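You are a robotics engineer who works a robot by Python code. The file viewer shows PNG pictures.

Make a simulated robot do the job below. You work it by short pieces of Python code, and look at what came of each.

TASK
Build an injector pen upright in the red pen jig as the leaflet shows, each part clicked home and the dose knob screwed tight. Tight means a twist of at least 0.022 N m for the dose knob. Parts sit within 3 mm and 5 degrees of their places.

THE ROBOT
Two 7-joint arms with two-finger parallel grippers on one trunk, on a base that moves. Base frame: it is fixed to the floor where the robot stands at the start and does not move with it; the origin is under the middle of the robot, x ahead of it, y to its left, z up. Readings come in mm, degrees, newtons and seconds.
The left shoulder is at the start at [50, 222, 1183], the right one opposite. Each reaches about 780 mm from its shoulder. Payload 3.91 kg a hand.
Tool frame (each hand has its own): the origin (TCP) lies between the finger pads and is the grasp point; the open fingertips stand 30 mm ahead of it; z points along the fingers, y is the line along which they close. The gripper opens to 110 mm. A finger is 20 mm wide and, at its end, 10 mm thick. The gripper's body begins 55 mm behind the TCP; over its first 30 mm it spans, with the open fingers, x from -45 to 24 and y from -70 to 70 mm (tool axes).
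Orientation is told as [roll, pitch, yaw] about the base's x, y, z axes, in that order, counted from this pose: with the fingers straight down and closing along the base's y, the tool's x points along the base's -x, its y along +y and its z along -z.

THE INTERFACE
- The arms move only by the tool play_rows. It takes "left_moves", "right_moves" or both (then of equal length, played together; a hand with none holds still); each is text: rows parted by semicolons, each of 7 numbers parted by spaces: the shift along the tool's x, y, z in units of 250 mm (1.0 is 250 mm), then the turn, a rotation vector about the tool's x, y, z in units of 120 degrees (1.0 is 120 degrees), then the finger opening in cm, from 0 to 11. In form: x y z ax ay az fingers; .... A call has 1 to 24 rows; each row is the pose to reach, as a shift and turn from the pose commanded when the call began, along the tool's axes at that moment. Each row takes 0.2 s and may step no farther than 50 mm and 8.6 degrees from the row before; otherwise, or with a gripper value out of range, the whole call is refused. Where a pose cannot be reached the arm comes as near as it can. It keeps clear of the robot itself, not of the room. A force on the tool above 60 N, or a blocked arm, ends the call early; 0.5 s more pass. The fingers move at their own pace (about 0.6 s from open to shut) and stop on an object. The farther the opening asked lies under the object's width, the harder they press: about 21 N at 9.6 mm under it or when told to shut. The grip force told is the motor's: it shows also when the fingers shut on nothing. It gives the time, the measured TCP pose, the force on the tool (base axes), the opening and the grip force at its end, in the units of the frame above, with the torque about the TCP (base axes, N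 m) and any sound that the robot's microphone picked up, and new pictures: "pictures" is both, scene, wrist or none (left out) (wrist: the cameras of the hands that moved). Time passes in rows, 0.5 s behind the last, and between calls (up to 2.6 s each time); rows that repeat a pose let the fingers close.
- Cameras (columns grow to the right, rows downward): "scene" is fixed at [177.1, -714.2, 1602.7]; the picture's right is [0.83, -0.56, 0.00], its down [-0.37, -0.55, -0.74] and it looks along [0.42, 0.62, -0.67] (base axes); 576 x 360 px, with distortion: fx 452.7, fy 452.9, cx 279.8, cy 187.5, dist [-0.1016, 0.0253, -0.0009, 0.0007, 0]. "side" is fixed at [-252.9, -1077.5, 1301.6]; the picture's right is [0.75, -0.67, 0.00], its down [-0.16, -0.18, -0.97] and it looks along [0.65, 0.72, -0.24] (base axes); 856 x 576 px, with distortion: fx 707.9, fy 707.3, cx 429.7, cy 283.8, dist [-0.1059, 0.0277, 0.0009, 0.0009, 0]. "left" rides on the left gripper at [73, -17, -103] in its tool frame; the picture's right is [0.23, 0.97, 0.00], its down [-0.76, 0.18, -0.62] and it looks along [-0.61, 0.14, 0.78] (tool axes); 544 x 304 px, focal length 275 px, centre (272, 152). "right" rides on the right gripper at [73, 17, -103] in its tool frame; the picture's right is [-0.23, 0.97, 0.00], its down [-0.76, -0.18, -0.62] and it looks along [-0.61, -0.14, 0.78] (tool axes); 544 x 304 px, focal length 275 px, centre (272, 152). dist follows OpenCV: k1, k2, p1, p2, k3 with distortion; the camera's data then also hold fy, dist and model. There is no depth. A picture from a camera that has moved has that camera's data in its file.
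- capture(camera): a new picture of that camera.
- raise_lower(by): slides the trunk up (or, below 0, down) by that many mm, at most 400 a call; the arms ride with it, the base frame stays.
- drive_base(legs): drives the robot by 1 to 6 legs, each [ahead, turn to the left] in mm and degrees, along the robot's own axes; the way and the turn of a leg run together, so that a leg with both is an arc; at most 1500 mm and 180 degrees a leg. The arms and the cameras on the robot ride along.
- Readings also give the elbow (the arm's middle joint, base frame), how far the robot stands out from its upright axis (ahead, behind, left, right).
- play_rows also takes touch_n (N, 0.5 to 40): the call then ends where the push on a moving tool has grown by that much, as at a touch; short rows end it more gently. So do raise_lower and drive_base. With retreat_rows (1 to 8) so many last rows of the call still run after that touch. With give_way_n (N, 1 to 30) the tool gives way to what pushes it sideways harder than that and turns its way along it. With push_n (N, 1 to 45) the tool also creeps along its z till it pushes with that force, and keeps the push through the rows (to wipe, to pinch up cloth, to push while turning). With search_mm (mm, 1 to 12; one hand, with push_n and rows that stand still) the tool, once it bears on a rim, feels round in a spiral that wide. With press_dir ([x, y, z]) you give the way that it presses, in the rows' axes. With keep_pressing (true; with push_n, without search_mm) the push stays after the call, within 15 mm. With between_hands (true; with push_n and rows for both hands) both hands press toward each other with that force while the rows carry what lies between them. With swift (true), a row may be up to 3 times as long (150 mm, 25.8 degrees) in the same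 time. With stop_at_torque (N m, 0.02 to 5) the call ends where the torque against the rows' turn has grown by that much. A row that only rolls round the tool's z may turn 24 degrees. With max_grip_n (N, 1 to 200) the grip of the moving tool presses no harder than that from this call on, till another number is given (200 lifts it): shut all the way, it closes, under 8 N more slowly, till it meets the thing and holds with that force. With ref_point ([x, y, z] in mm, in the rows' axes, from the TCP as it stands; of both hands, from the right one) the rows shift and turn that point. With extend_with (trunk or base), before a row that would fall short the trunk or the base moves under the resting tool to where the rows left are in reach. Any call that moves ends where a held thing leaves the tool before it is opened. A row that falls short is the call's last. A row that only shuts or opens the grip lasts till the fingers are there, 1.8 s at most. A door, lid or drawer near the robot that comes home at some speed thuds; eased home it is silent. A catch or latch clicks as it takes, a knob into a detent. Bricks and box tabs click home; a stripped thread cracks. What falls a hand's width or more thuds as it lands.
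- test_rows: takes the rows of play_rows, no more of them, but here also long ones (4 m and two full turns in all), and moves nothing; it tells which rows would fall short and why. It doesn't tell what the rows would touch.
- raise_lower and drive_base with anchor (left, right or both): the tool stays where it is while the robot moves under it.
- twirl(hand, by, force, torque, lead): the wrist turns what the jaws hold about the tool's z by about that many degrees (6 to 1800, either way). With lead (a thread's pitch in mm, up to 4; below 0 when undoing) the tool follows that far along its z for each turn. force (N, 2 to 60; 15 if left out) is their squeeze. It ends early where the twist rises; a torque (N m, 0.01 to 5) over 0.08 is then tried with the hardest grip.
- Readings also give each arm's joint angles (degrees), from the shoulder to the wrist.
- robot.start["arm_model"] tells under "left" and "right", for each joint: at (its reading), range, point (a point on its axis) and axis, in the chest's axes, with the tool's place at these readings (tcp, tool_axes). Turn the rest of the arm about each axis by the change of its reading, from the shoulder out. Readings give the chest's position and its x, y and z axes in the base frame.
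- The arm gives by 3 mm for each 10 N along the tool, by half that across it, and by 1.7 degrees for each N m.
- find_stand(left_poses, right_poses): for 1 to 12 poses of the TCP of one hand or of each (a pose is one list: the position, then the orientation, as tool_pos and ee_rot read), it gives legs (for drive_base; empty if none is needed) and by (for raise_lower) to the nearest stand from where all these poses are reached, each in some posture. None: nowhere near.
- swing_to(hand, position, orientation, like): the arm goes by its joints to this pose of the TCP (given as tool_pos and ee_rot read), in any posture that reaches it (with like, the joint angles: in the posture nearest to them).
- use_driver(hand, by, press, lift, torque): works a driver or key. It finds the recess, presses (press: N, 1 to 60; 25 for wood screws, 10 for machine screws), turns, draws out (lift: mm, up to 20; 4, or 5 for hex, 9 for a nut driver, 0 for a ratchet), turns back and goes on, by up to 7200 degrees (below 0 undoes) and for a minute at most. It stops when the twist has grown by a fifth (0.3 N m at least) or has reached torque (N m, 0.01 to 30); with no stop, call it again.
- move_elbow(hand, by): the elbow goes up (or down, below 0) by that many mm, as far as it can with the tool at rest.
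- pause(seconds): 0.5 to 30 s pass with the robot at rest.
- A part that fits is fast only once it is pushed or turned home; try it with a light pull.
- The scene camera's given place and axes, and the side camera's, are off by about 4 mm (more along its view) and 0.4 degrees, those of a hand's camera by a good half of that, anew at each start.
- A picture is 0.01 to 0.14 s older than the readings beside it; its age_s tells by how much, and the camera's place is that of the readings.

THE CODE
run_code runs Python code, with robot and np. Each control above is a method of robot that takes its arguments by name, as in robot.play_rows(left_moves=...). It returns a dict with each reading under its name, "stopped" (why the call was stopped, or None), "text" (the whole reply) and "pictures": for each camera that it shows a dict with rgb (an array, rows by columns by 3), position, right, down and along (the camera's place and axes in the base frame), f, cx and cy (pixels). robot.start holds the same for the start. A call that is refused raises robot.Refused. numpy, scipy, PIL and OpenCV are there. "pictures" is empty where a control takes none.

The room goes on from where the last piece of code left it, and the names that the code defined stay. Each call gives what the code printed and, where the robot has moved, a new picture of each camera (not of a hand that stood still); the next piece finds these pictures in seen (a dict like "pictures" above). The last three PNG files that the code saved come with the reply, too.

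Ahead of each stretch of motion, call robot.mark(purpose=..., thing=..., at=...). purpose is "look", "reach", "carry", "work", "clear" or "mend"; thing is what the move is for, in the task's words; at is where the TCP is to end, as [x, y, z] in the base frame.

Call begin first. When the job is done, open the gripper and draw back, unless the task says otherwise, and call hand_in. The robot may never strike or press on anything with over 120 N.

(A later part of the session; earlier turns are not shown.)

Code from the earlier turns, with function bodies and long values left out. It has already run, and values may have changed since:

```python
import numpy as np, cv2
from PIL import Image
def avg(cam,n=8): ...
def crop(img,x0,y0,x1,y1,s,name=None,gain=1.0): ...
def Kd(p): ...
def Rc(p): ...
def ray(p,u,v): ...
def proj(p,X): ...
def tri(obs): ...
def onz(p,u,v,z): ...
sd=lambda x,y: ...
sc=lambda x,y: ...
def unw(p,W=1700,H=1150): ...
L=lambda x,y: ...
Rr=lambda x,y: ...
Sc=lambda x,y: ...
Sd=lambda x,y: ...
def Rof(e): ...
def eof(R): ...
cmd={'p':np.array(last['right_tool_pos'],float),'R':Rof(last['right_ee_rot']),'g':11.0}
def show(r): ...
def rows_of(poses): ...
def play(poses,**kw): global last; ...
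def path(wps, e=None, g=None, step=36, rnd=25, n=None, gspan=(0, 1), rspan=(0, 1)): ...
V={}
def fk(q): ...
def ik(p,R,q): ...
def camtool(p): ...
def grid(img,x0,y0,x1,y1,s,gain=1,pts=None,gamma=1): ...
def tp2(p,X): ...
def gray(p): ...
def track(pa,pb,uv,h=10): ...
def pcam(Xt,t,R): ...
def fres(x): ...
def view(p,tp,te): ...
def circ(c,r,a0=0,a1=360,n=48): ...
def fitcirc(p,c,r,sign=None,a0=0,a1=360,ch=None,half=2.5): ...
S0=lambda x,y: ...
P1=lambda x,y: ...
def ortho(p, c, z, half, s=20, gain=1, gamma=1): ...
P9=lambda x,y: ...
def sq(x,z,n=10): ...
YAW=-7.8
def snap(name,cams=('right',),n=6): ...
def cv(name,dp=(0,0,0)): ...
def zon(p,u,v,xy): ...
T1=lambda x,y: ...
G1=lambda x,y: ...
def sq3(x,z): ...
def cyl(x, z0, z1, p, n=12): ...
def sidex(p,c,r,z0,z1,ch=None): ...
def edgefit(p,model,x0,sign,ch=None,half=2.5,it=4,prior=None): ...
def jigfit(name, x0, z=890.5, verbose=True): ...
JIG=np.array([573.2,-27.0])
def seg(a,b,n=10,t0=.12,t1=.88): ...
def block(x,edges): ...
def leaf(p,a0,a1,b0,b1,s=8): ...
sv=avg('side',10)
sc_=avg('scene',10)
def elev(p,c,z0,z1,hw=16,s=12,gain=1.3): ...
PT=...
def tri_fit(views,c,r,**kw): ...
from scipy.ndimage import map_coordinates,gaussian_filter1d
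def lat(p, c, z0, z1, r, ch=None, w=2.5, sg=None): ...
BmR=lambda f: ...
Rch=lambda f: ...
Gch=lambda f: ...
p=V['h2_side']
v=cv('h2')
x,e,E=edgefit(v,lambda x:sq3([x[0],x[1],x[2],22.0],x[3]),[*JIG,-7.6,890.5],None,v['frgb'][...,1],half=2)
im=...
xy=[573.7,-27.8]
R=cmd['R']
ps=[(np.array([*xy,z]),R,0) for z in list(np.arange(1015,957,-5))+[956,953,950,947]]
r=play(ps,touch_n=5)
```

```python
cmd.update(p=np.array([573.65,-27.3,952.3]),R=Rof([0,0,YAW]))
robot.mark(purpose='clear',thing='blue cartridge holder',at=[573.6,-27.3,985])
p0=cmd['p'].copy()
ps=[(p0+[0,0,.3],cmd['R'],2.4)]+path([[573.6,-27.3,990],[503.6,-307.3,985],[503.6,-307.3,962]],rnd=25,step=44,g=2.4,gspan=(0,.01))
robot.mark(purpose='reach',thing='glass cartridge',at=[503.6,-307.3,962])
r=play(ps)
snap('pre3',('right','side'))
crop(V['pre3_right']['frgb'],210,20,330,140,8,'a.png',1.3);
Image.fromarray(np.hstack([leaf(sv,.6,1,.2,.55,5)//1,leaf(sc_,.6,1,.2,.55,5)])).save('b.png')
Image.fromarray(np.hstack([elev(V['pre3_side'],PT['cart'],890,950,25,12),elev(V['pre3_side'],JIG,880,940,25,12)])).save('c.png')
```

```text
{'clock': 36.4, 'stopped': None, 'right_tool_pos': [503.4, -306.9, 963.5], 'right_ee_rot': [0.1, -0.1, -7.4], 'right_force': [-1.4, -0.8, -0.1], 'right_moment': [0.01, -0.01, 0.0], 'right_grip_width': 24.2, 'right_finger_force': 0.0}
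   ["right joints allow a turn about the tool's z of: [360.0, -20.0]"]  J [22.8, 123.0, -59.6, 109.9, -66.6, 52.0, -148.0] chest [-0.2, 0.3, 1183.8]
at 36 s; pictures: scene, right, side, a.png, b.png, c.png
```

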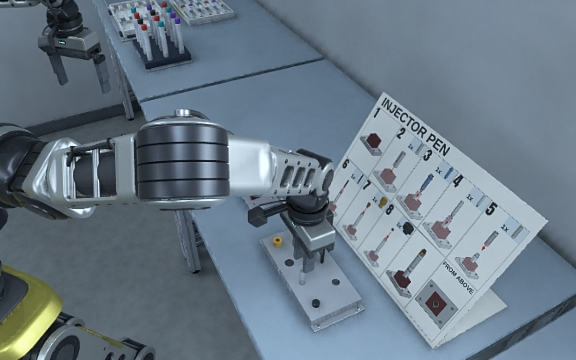

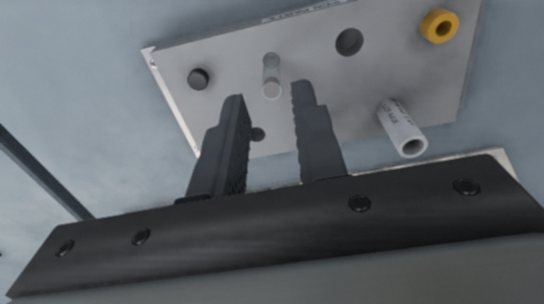

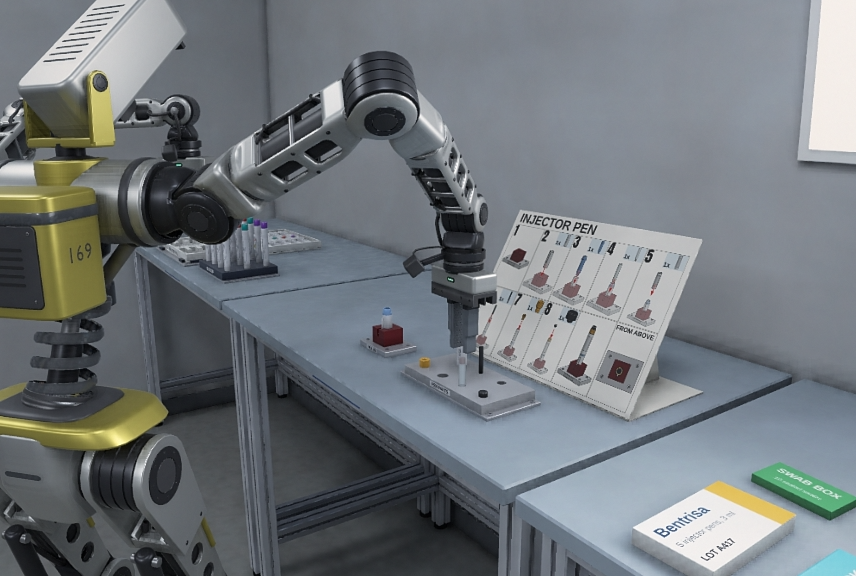

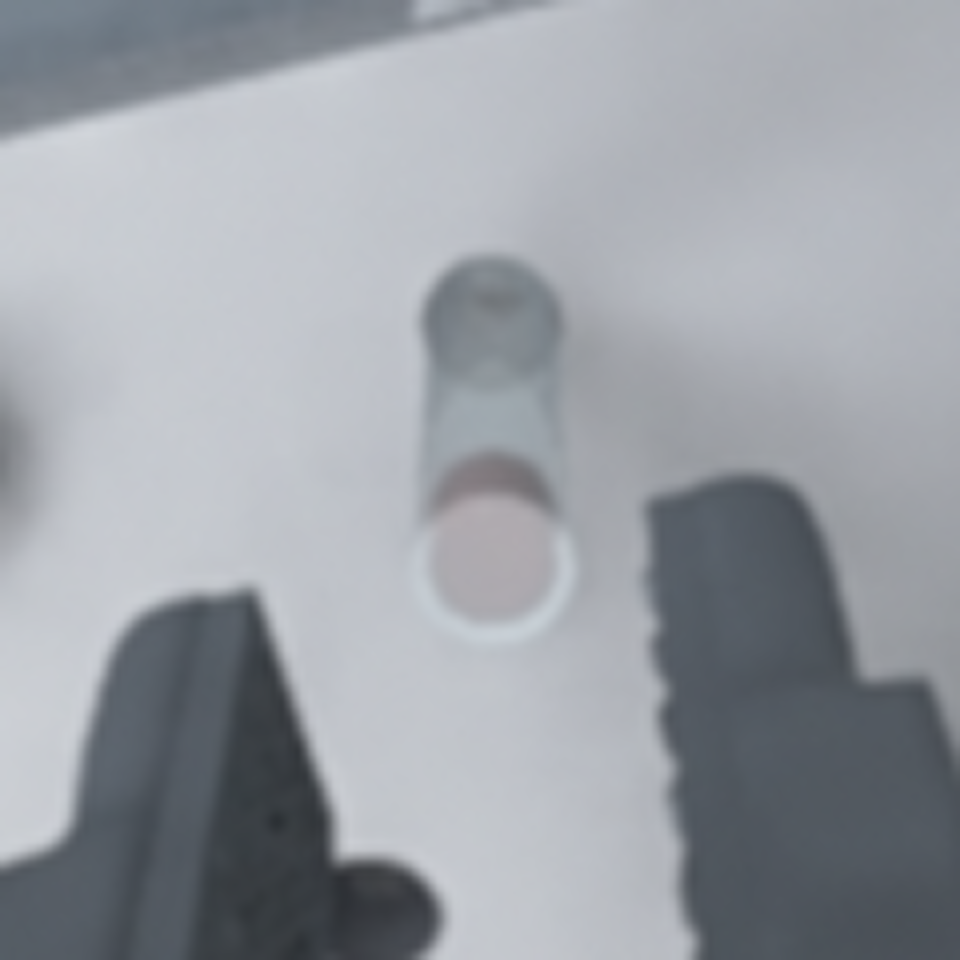

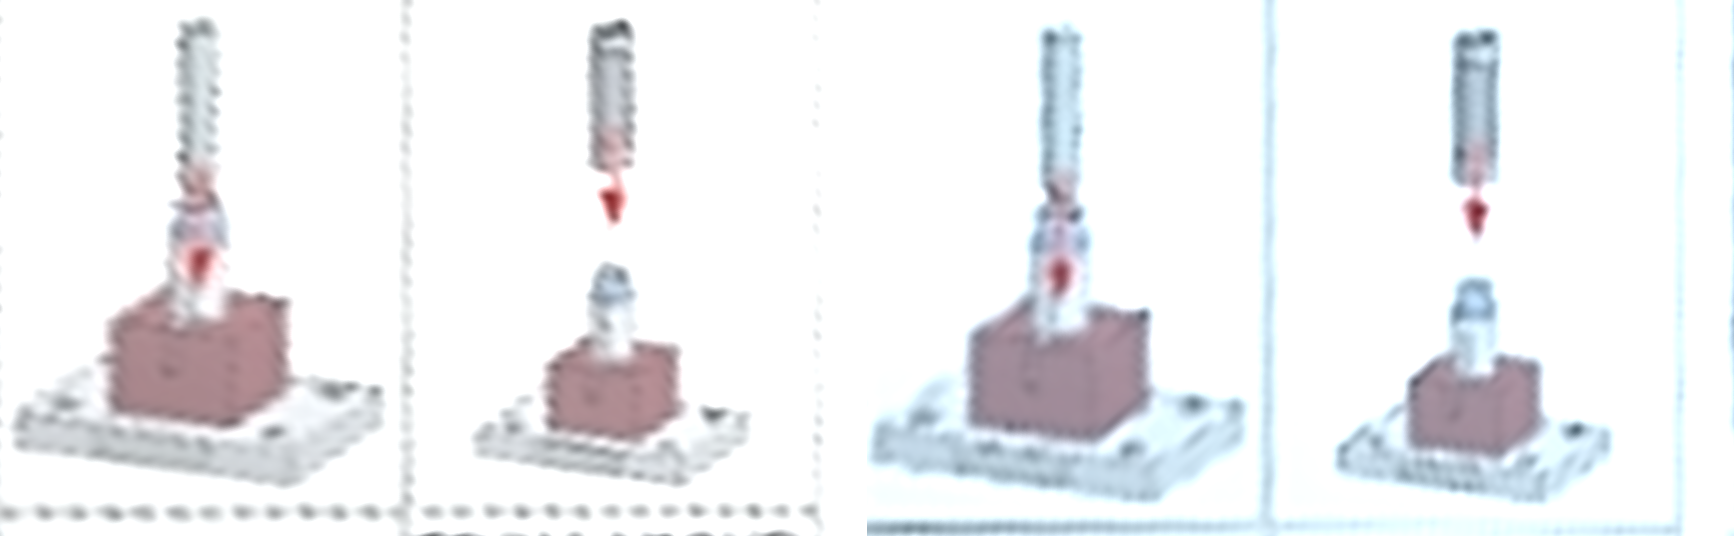

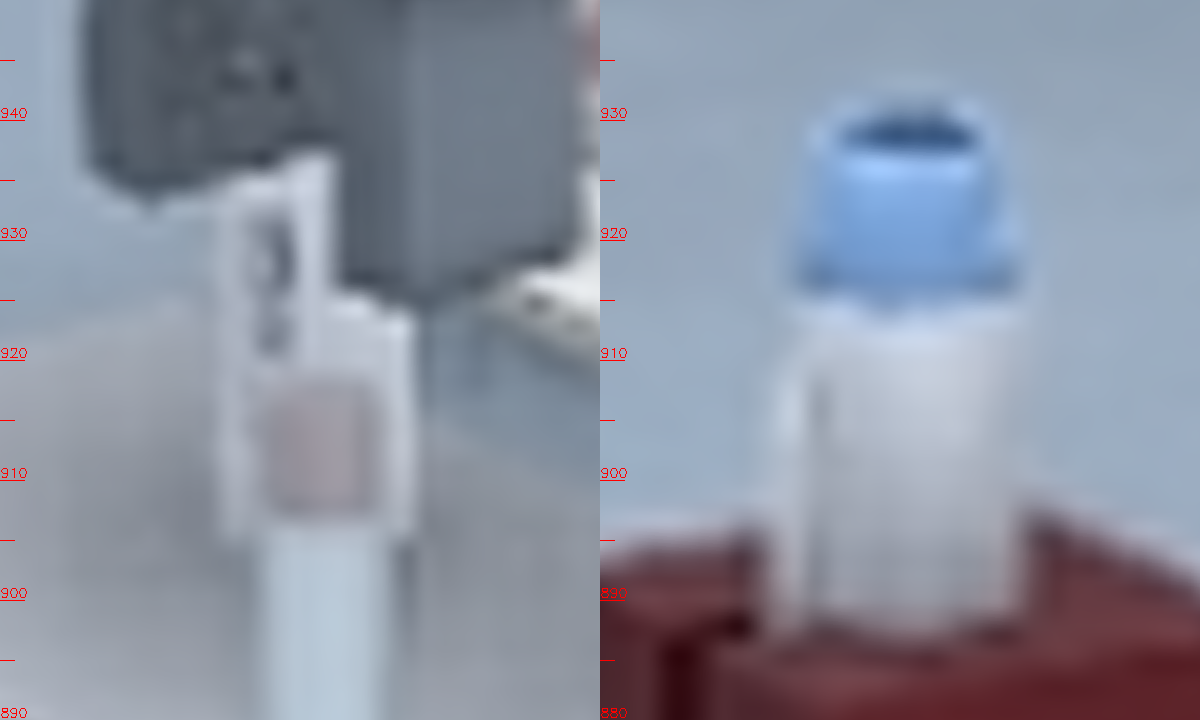

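```python
v=cv('pre3'); print(V['pre3_right']['right'],V['pre3_right']['along'])
for z in (916,918,920):
    c=onz(v,210+494/8-.5,20+565/8-.5,z); print(z,'outer',fitcirc(v,c,5.8,None,-120,120,v['frgb'][...,2],1.2)[:2])
for z in (870,872):
    c=onz(v,210+493/8-.5,20+320/8-.5,z); print(z,'hole',fitcirc(v,c,6.2,None,90,270,None,1.5)[:2])
# fingertip height in the side picture, by the pad's lower corners
def overlay_side(name,c,z0,z1,tp,w,hw=25,s=14):
    p=V[name+'_side'];Rt=Rof([0,0,YAW]);uv=proj(p,np.array([[sx*10,sy*(w/2+k),30] for sx in(1,-1) for sy in(1,-1) for k in(1,10)])@Rt.T+tp)
    u=proj(p,[[*c,z1],[*c,z0]]);x0=int(u[0,0]-hw*.62);return grid(p['frgb'],x0,int(u[0,1]),x0+int(hw*1.3),int(u[1,1]),24,1.4,np.vstack([uv]))
Image.fromarray(overlay_side('pre3',PT['cart'],895,950,np.array([503.6+1,-307.3-1,961]),24.2,35)).save('a.png')
```

```text
[0.3524 0.9358 0.0012] [ 0.5857 -0.2195 -0.7802]
916 outer (array([ 503.70950332, -305.93465604,    5.33964022]), np.float64(0.4014593469197299))
918 outer (array([ 502.90138573, -305.58777975,    5.272753  ]), np.float64(0.3768401198092985))
920 outer (array([ 502.10022396, -305.24089505,    5.19925366]), np.float64(0.3531836616079137))
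870 hole (array([ 502.84984464, -306.49345813,    6.20042042]), np.float64(0.07197837399247962))
872 hole (array([ 502.16419328, -306.22021435,    6.13718665]), np.float64(0.0758214620057892))
at 36 s; pictures: a.png
```

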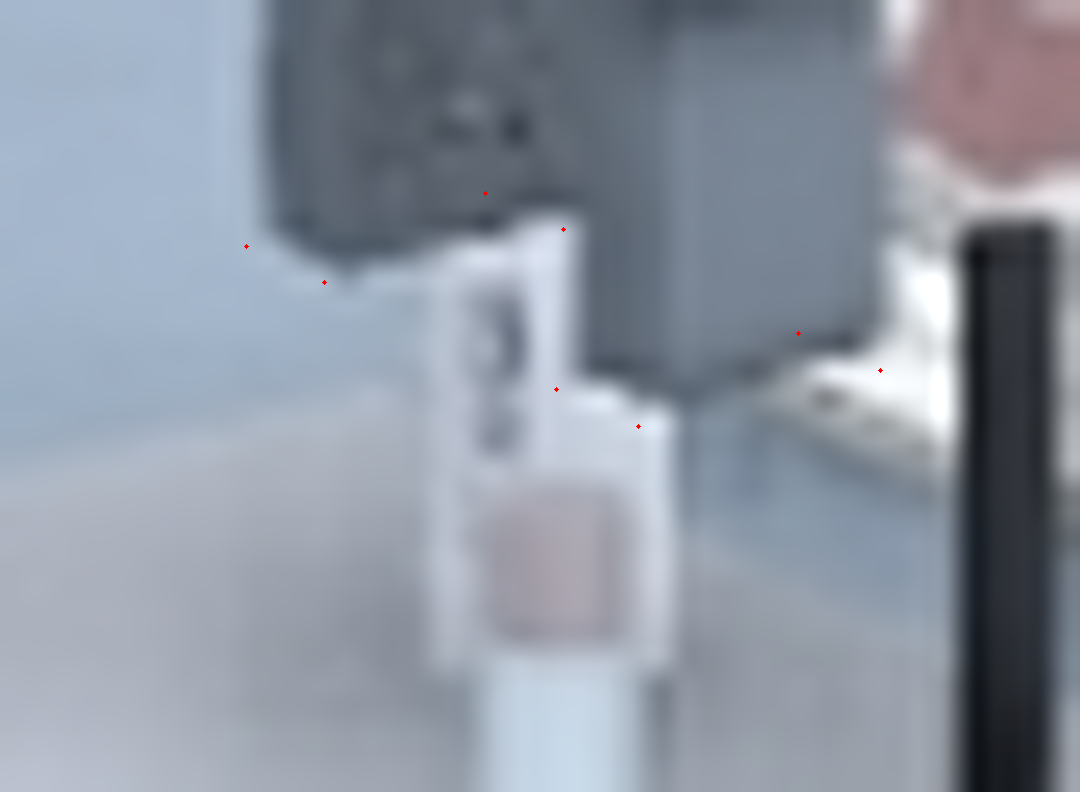

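```python
tgt=[503.0,-306.2,941.3]
robot.mark(purpose='reach',thing='glass cartridge',at=tgt)
ps=path([tgt],g=2.0,n=4); R=ps[-1][1]
r=play(ps+[(np.array(tgt),R,0.0)])
snap('g3',('right','side'))
crop(V['g3_right']['frgb'],220,30,320,140,8,'a.png',1.3);
Image.fromarray(np.hstack([elev(V['g3_side'],PT['cart'],890,940,30,12)])).save('b.png')
```

```text
{'clock': 38.1, 'stopped': None, 'right_tool_pos': [503.7, -304.7, 943.6], 'right_ee_rot': [0.1, 0.0, -7.4], 'right_force': [0.0, 0.2, -0.2], 'right_moment': [-0.01, 0.01, -0.02], 'right_grip_width': 10.3, 'right_finger_force': 21.1}
   ["right joints allow a turn about the tool's z of: [360.0, -30.0]"]  J [21.3, 120.6, -60.6, 109.5, -69.0, 49.5, -146.3] chest [-0.2, 0.4, 1183.8]
at 38 s; pictures: scene, right, side, a.png, b.png
```

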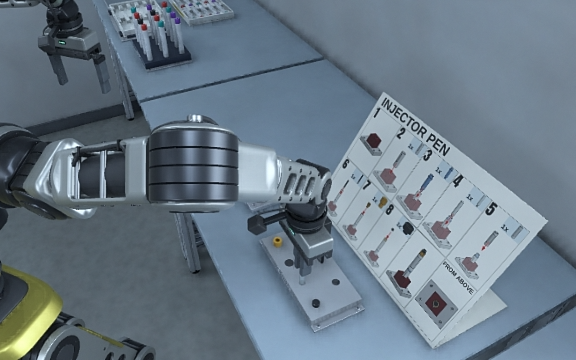

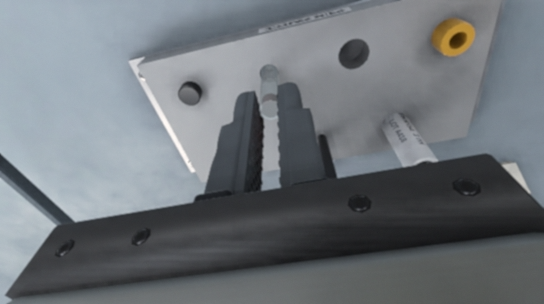

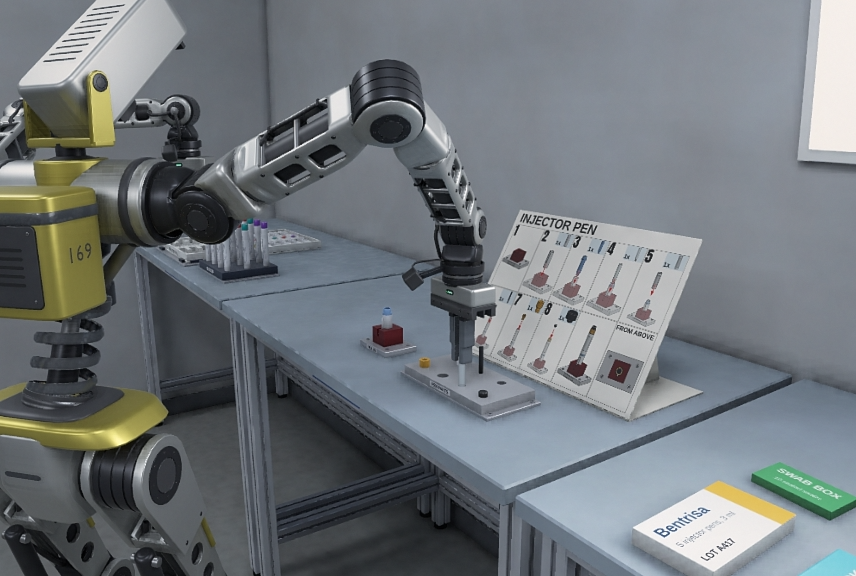

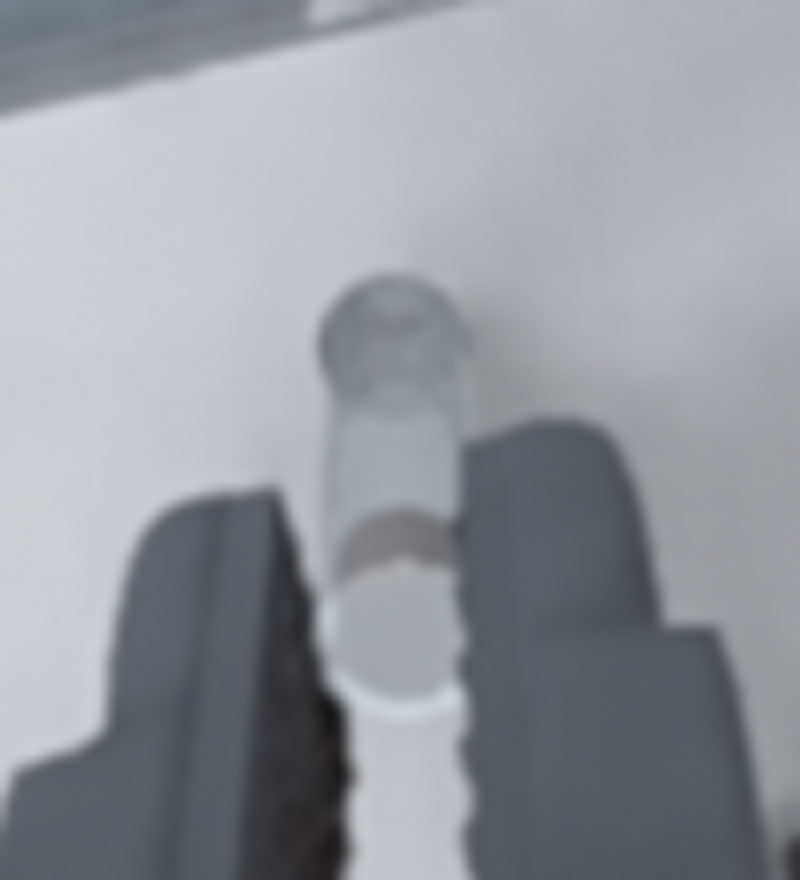

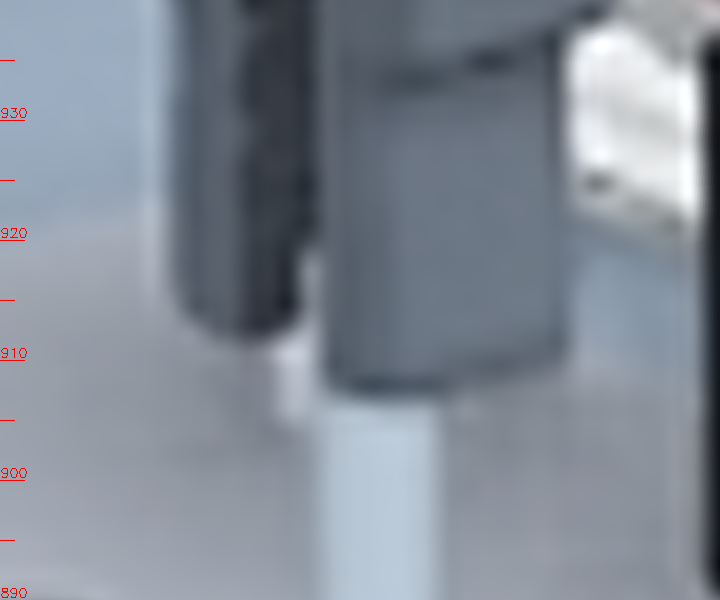

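```python
robot.mark(purpose='carry',thing='glass cartridge',at=[573.6,-27.3,1030])
r=play(path([[503.0,-306.2,1045],[573.6,-27.3,1045],[573.6,-27.3,1030]],rnd=35,step=42))
snap('h3',('right','side'))
crop(V['h3_right']['frgb'],220,0,320,125,10,'a.png',1.4);
Image.fromarray(elev(V['h3_side'],JIG,900,1020,30,9)).save('b.png')
```

```text
{'clock': 41.3, 'stopped': None, 'right_tool_pos': [573.7, -26.9, 1032.5], 'right_ee_rot': [0.1, -0.1, -7.4], 'right_force': [0.1, 0.1, -0.6], 'right_moment': [0.02, 0.01, -0.02], 'right_grip_width': 10.3, 'right_finger_force': 20.6}
   ["right joints allow a turn about the tool's z of: [300.0, -60.0]"]  J [-37.1, 134.9, 17.9, 95.7, -54.3, 62.8, -117.6] chest [0.2, 0.0, 1183.5]
at 41 s; pictures: scene, right, side, a.png, b.png
```

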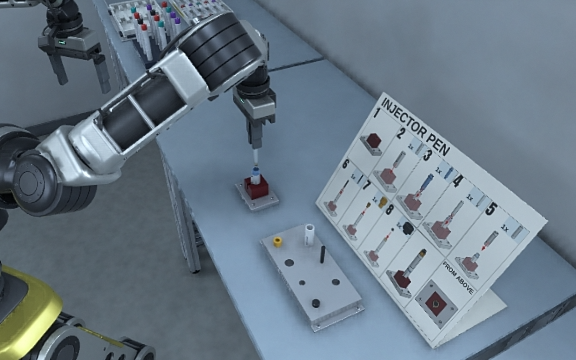

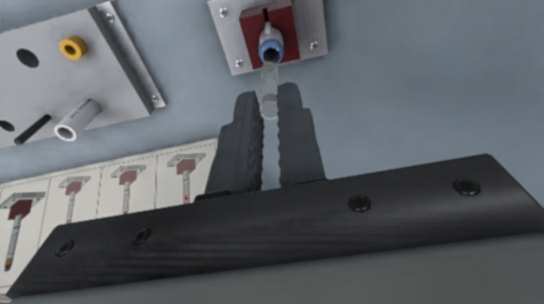

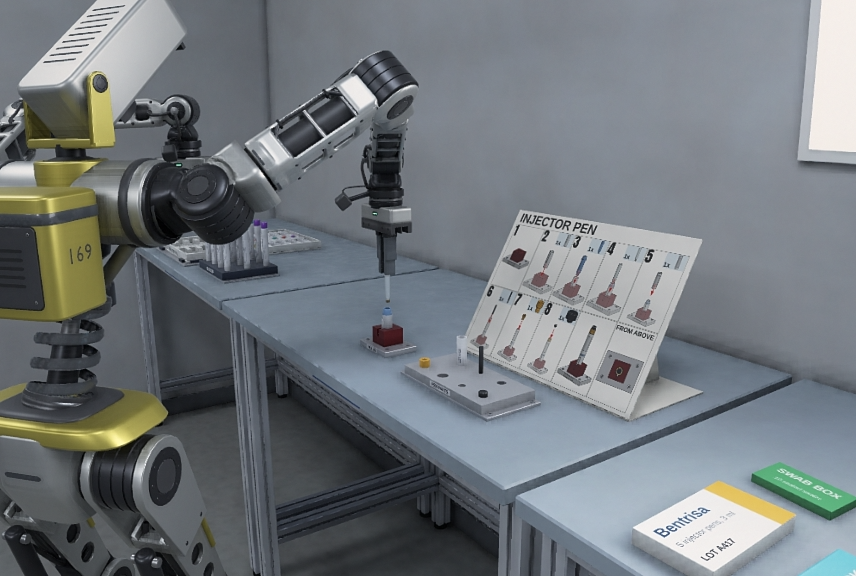

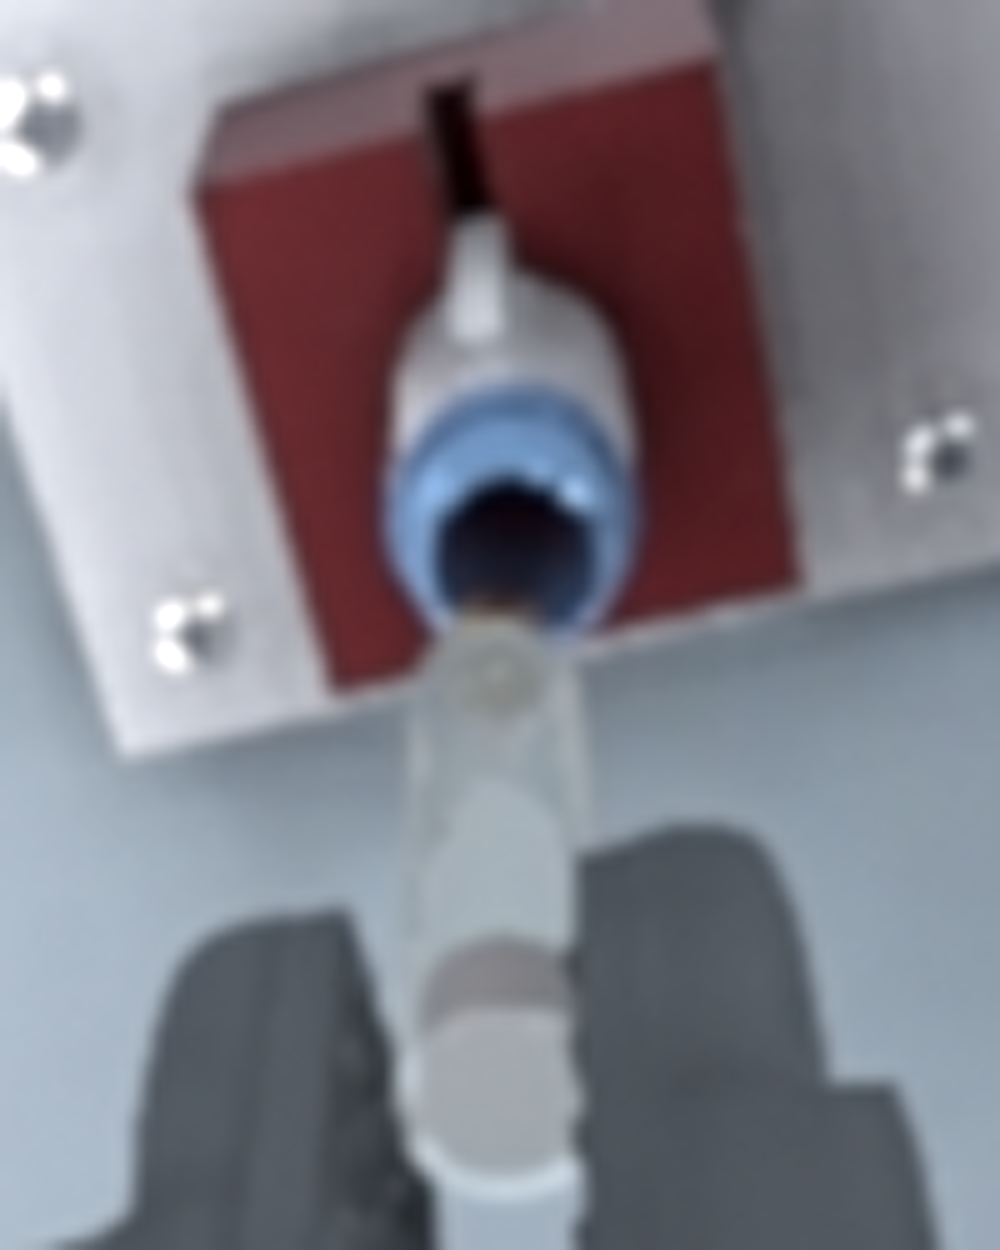

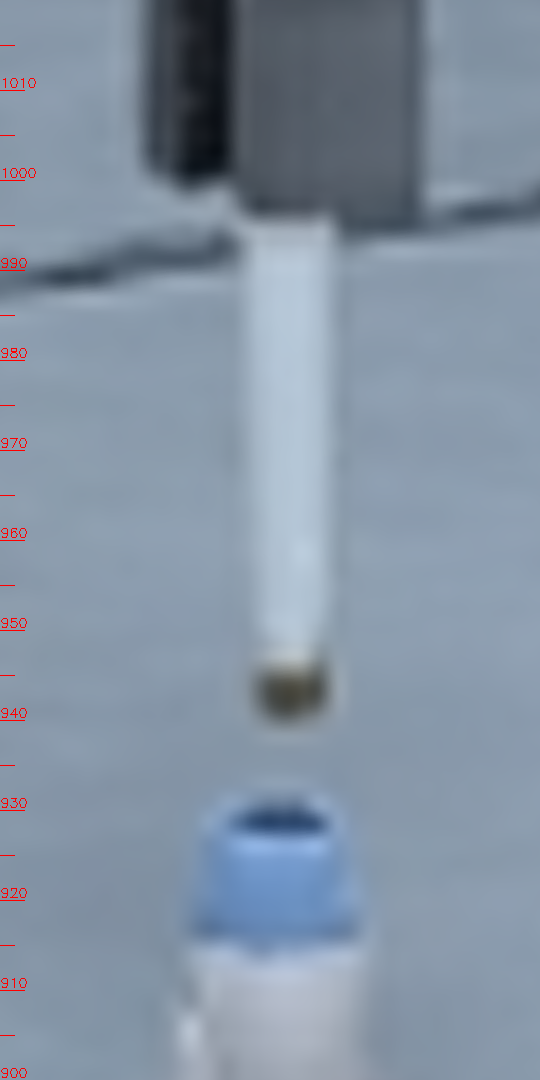

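```python
def solve(n1,d1,n2,d2): return np.linalg.solve(np.array([n1,n2]),[d1,d2]).round(2)
p=V['h3_side'];v=cv('h3')
print('side cart',lat(p,JIG,955,968,5,Gch),lat(p,JIG,972,986,5,Gch),'crimp',lat(p,JIG,942,945,3.7,lambda f:f[...,2],3.2),'holder',lat(p,JIG,921,926,7.5,BmR),lat(p,JIG,916,918,9,BmR),lat(p,JIG,928,930,5.5,Gch))
c=np.array([573.6,-27.3])
print('hand cart',lat(v,c,950,965,5.7,Gch,1.2),lat(v,c,970,980,5.7,Gch,1.2),lat(v,c,945,950,3.5,BmR,1.2),'holder',lat(v,c,917,920,9,BmR,2.2),lat(v,c,927,929,6,Gch,2))
for z in (927,929): print(z,fitcirc(v,[573.2,-26,z],6.05,None,60,300,half=2)[:2])
print('top',fitcirc(v,[573.6,-27.3,1005.7],5.75,None,-50,50,v['frgb'][...,2],half=1.5)[:2])
x,e,E=edgefit(v,lambda x:sq3([x[0],x[1],x[2],22.0],x[3]),[573.2,-26,-7.6,889],None,v['frgb'][...,1],half=2);print('jig',x.round(2),e)
im=grid(v['frgb'],245,25,295,125,12,1.3,np.vstack([proj(v,circ([*c,z],r)[0]) for z,r in [(929,6.05),(942,3.6),(1005.7,5.75)]]));Image.fromarray(im).save('b.png')
```

```text
side cart (np.float64(1.93), np.float64(8.95), array([ 0.79, -0.62])) (np.float64(2.03), np.float64(9.15), array([ 0.79, -0.62])) crimp (np.float64(2.5), np.float64(7.7), array([ 0.79, -0.62])) holder (np.float64(0.55), np.float64(15.9), array([ 0.79, -0.62])) (np.float64(0.5), np.float64(17.3), array([ 0.79, -0.62])) (np.float64(1.3), np.float64(9.0), array([ 0.79, -0.62]))
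hand cart (np.float64(0.7), np.float64(11.6), array([-0.37, -0.93])) (np.float64(-0.02), np.float64(9.05), array([-0.37, -0.93])) (np.float64(1.2), np.float64(7.0), array([-0.37, -0.93])) holder (np.float64(-0.25), np.float64(19.6), array([-0.37, -0.93])) (np.float64(-0.52), np.float64(11.85), array([-0.37, -0.93]))
927 (array([573.47067696, -26.7750916 ,   5.97027388]), np.float64(0.16818939198977784))
929 (array([572.81453295, -26.51538115,   5.91432359]), np.float64(0.168189355343165))
top (array([574.76959559, -27.61177017,   3.85545575]), np.float64(0.10524164538577027))
jig [573.11 -27.09  -7.91 887.64] 0.09161756087980646
at 41 s; pictures: b.png
```

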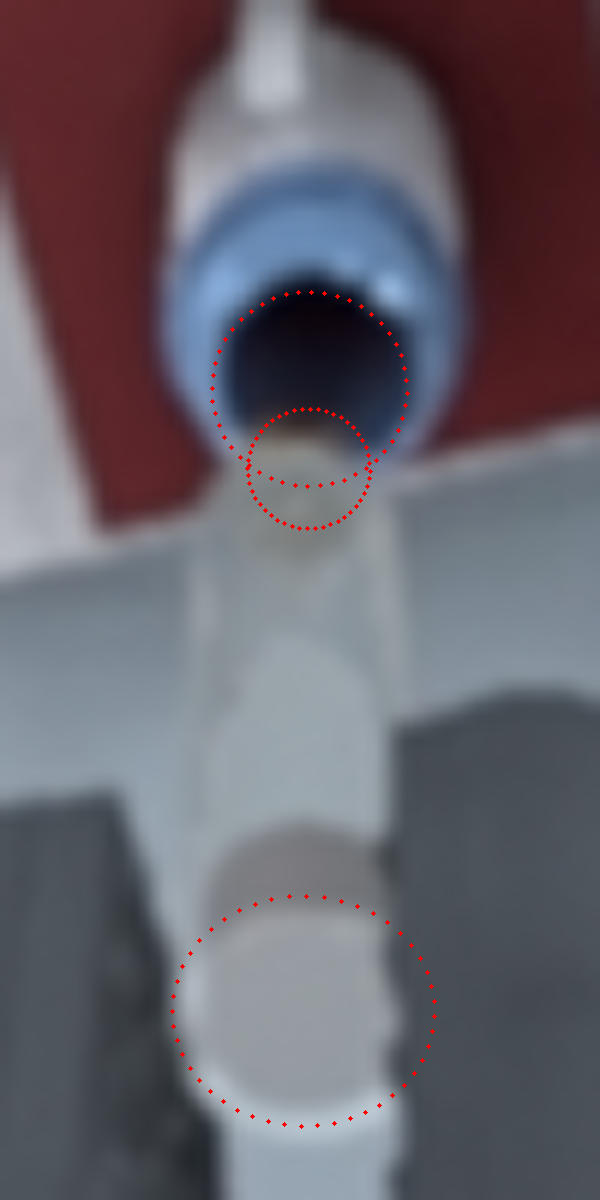

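```python
robot.mark(purpose='carry',thing='glass cartridge',at=[573.05,-25.9,961])
xy=[573.05,-25.9];R=cmd['R']
ps=[(np.array([*xy,z]),R,0) for z in [1026,1021,1017,1013,1009]+list(np.arange(1004,968,-5))+[965.5,963,961,959,957]]
r=play(ps,touch_n=4)
snap('i3',('right','side'))
tp=jigfit('i3',[573.2,-26,r['right_tool_pos'][2]-1.7])
crop(V['i3_right']['frgb'],210,10,330,130,7,'a.png',1.5);
Image.fromarray(elev(V['i3_side'],JIG,890,960,30,10)).save('b.png')
```

```text
{'clock': 45.6, 'stopped': "stopped in row 18 (right hand): the force on the tool changed by as much as was asked; the commanded pose now lies on the row's line, as far along as the tool got", 'right_tool_pos': [572.2, -25.5, 961.7], 'right_ee_rot': [0.0, -0.1, -7.4], 'right_force': [0.2, -0.7, 1.4], 'right_moment': [-0.03, 0.01, 0.0], 'right_grip_width': 10.3, 'right_finger_force': 20.7}
   ["right joints allow a turn about the tool's z of: [290.0, -60.0]", "stopped in row 18 (right hand): the force on the tool changed by as much as was asked; the commanded pose now lies on the row's line, as far along as the tool got"]  J [-47.1, 135.5, 17.6, 96.0, -57.9, 53.0, -115.4] chest [0.1, 0.1, 1183.4]
i3 tool rel. jig [572.86 -25.87 960.61] yaw -8.0 rms 0.08 34
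at 46 s; pictures: scene, right, side, a.png, b.png
```

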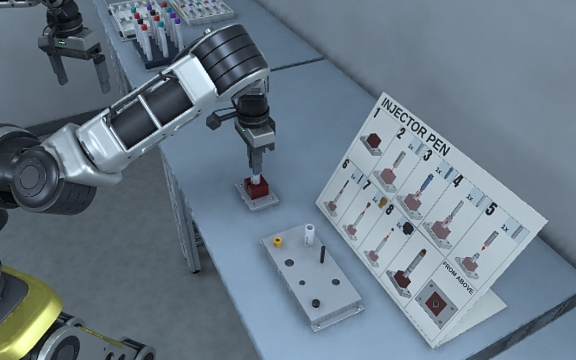

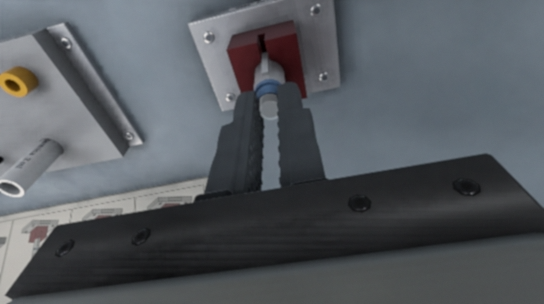

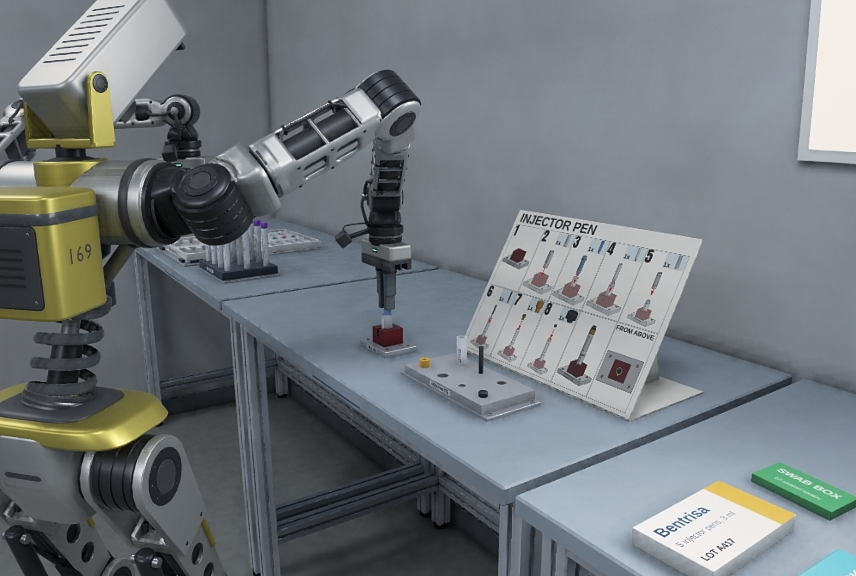

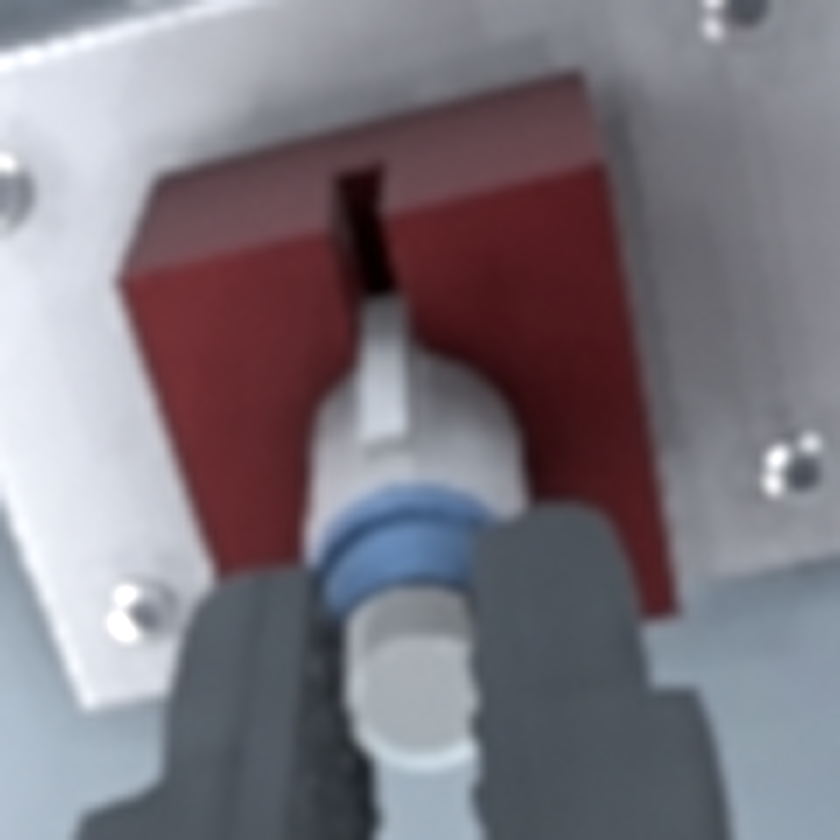

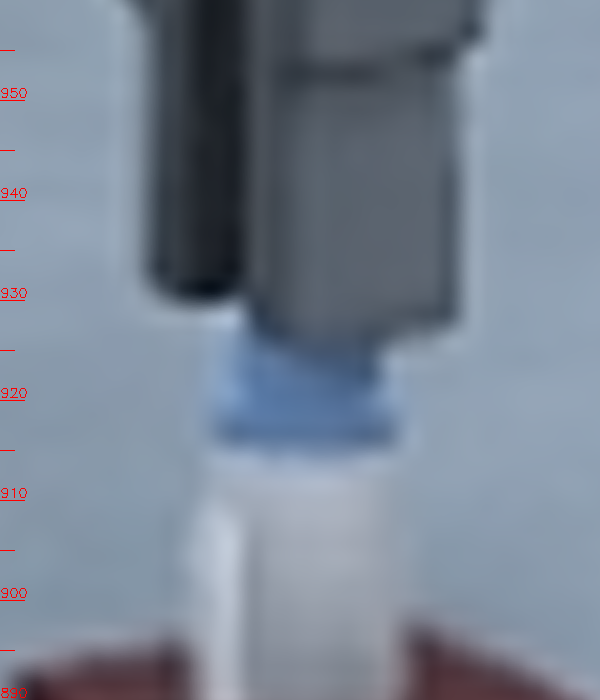

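```python
cmd.update(p=np.array([572.95,-25.9,960.0]),R=Rof([0,0,YAW]))
robot.mark(purpose='clear',thing='glass cartridge',at=[573.1,-26.3,970])
p0=cmd['p'].copy();R=cmd['R']
r=play([(p0+[0,0,1],R,1.9),(p0+[0.1,-.2,5],R,1.9),(p0+[0.2,-.5,10],R,1.9)])
snap('r3',('right','side'))
tp=jigfit('r3',[573.2,-26.4,970.6])
crop(V['r3_right']['frgb'],220,20,320,130,9,'a.png',1.5);
Image.fromarray(elev(V['r3_side'],JIG,900,960,30,12)).save('b.png')
```

```text
{'clock': 46.9, 'stopped': None, 'right_tool_pos': [572.8, -26.4, 970.7], 'right_ee_rot': [0.0, -0.1, -7.4], 'right_force': [-0.2, -0.2, -0.2], 'right_moment': [-0.01, -0.02, -0.02], 'right_grip_width': 19.2, 'right_finger_force': 0.1}
   ["right joints allow a turn about the tool's z of: [290.0, -60.0]"]  J [-45.5, 135.1, 17.5, 96.2, -57.6, 54.3, -115.7] chest [0.2, 0.1, 1183.5]
r3 tool rel. jig [572.58 -27.13 970.62] yaw -7.91 rms 0.07 37
at 47 s; pictures: scene, right, side, a.png, b.png
```

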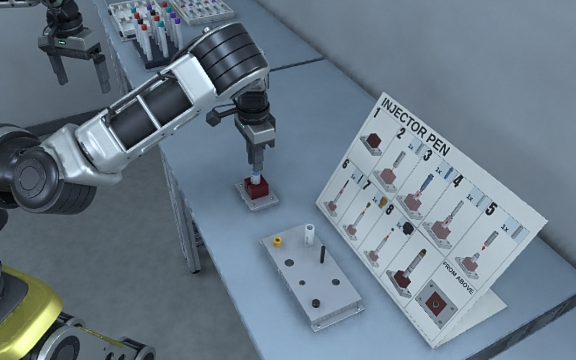

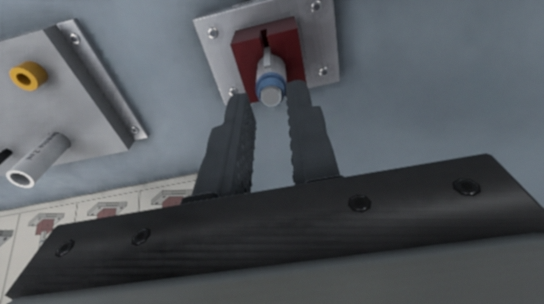

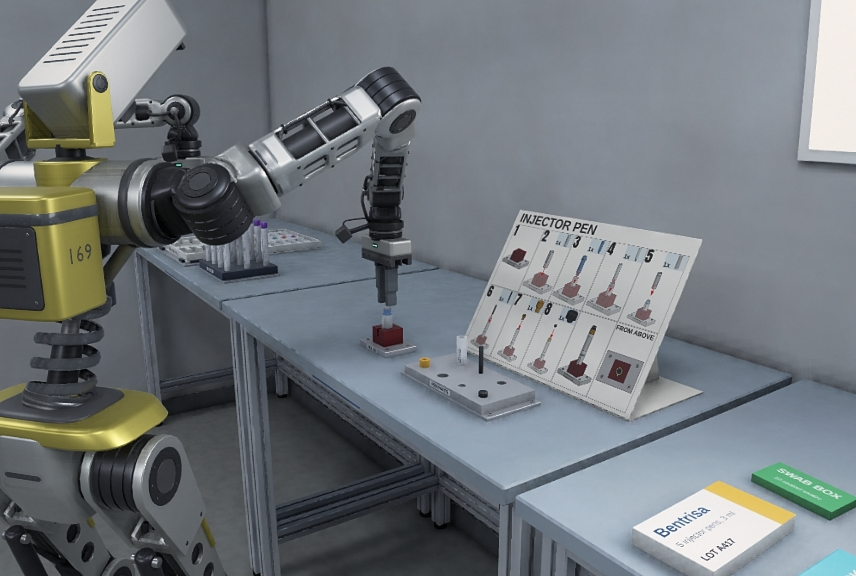

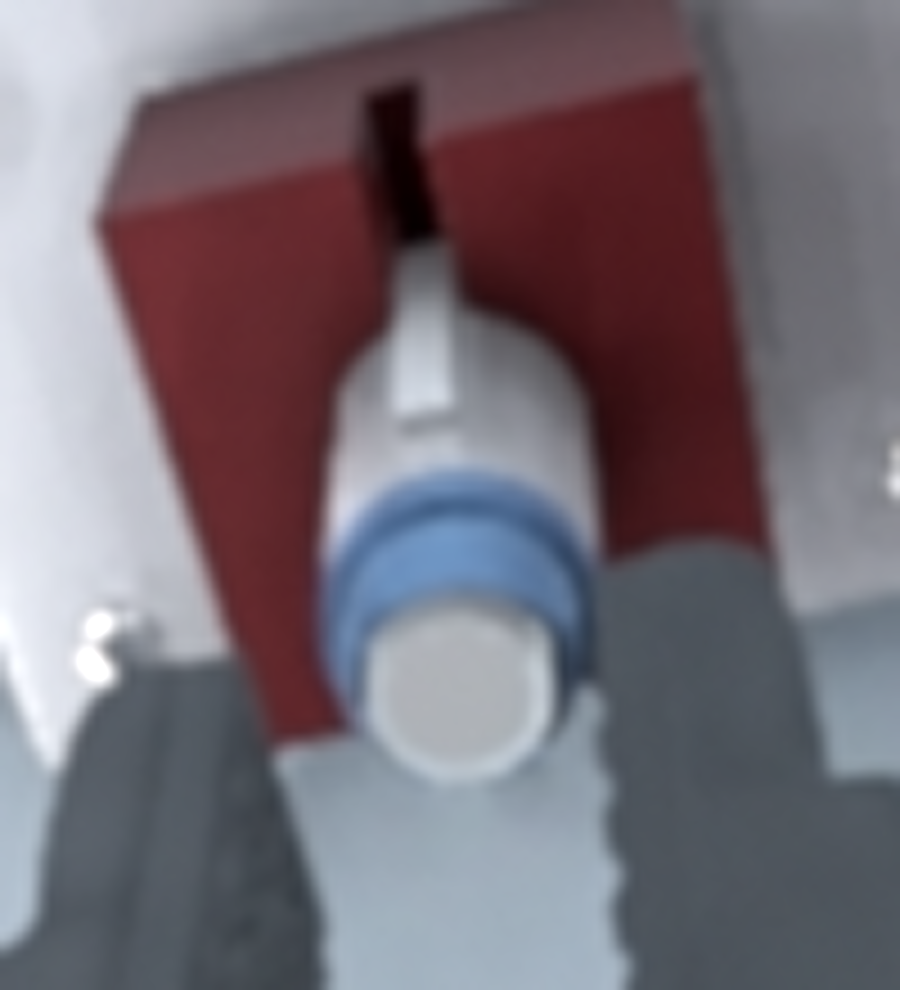

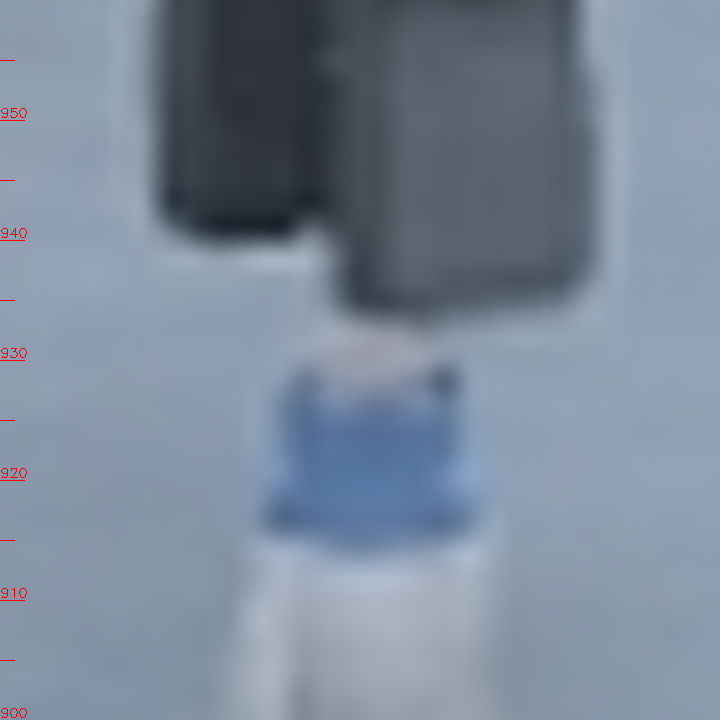

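```python
def topz(name,tp,r,z0,ch=None,a=50,c=None):
    v=view(V[name+'_right'],tp,[0,0,YAW]); c=JIG if c is None else c
    x,e,E=edgefit(v,lambda x:circ([c[0],c[1]+x[0],x[1]],r,-a-22,a-22),[0,z0],None,ch,half=1.5); return x.round(2),round(e,2)
print(topz('r3',tp,5.75,932.5))
robot.mark(purpose='work',thing='glass cartridge',at=[573.2,-26.4,961])
xy=[573.3,-26.4]
ps=[(np.array([*xy,z]),R,0) for z in (969,967,965,963,961,959,957,955.5)]
r=play(ps,touch_n=9)
snap('p3',('right','side'))
tp=jigfit('p3',[573.2,-26.6,961.5])
Image.fromarray(elev(V['p3_side'],JIG,900,960,30,12)).save('b.png')
```

```text
(array([4.0000e-02, 9.3236e+02]), np.float64(0.1))
{'clock': 49.0, 'stopped': "stopped in row 8 (right hand): the force on the tool changed by as much as was asked; the commanded pose now lies on the row's line, as far along as the tool got", 'right_tool_pos': [573.8, -24.5, 963.2], 'right_ee_rot': [0.0, -0.1, -7.4], 'right_force': [0.3, 0.0, 2.4], 'right_moment': [0.01, -0.02, 0.0], 'right_grip_width': 0.0, 'right_finger_force': 15.5}
   ["right joints allow a turn about the tool's z of: [290.0, -60.0]", "stopped in row 8 (right hand): the force on the tool changed by as much as was asked; the commanded pose now lies on the row's line, as far along as the tool got"]  J [-46.9, 135.4, 17.7, 95.7, -57.8, 53.3, -115.5] chest [-0.1, 0.1, 1183.4]
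p3 tool rel. jig [573.66 -25.92 962.57] yaw -8.01 rms 0.08 33
at 49 s; pictures: scene, right, side, b.png
```

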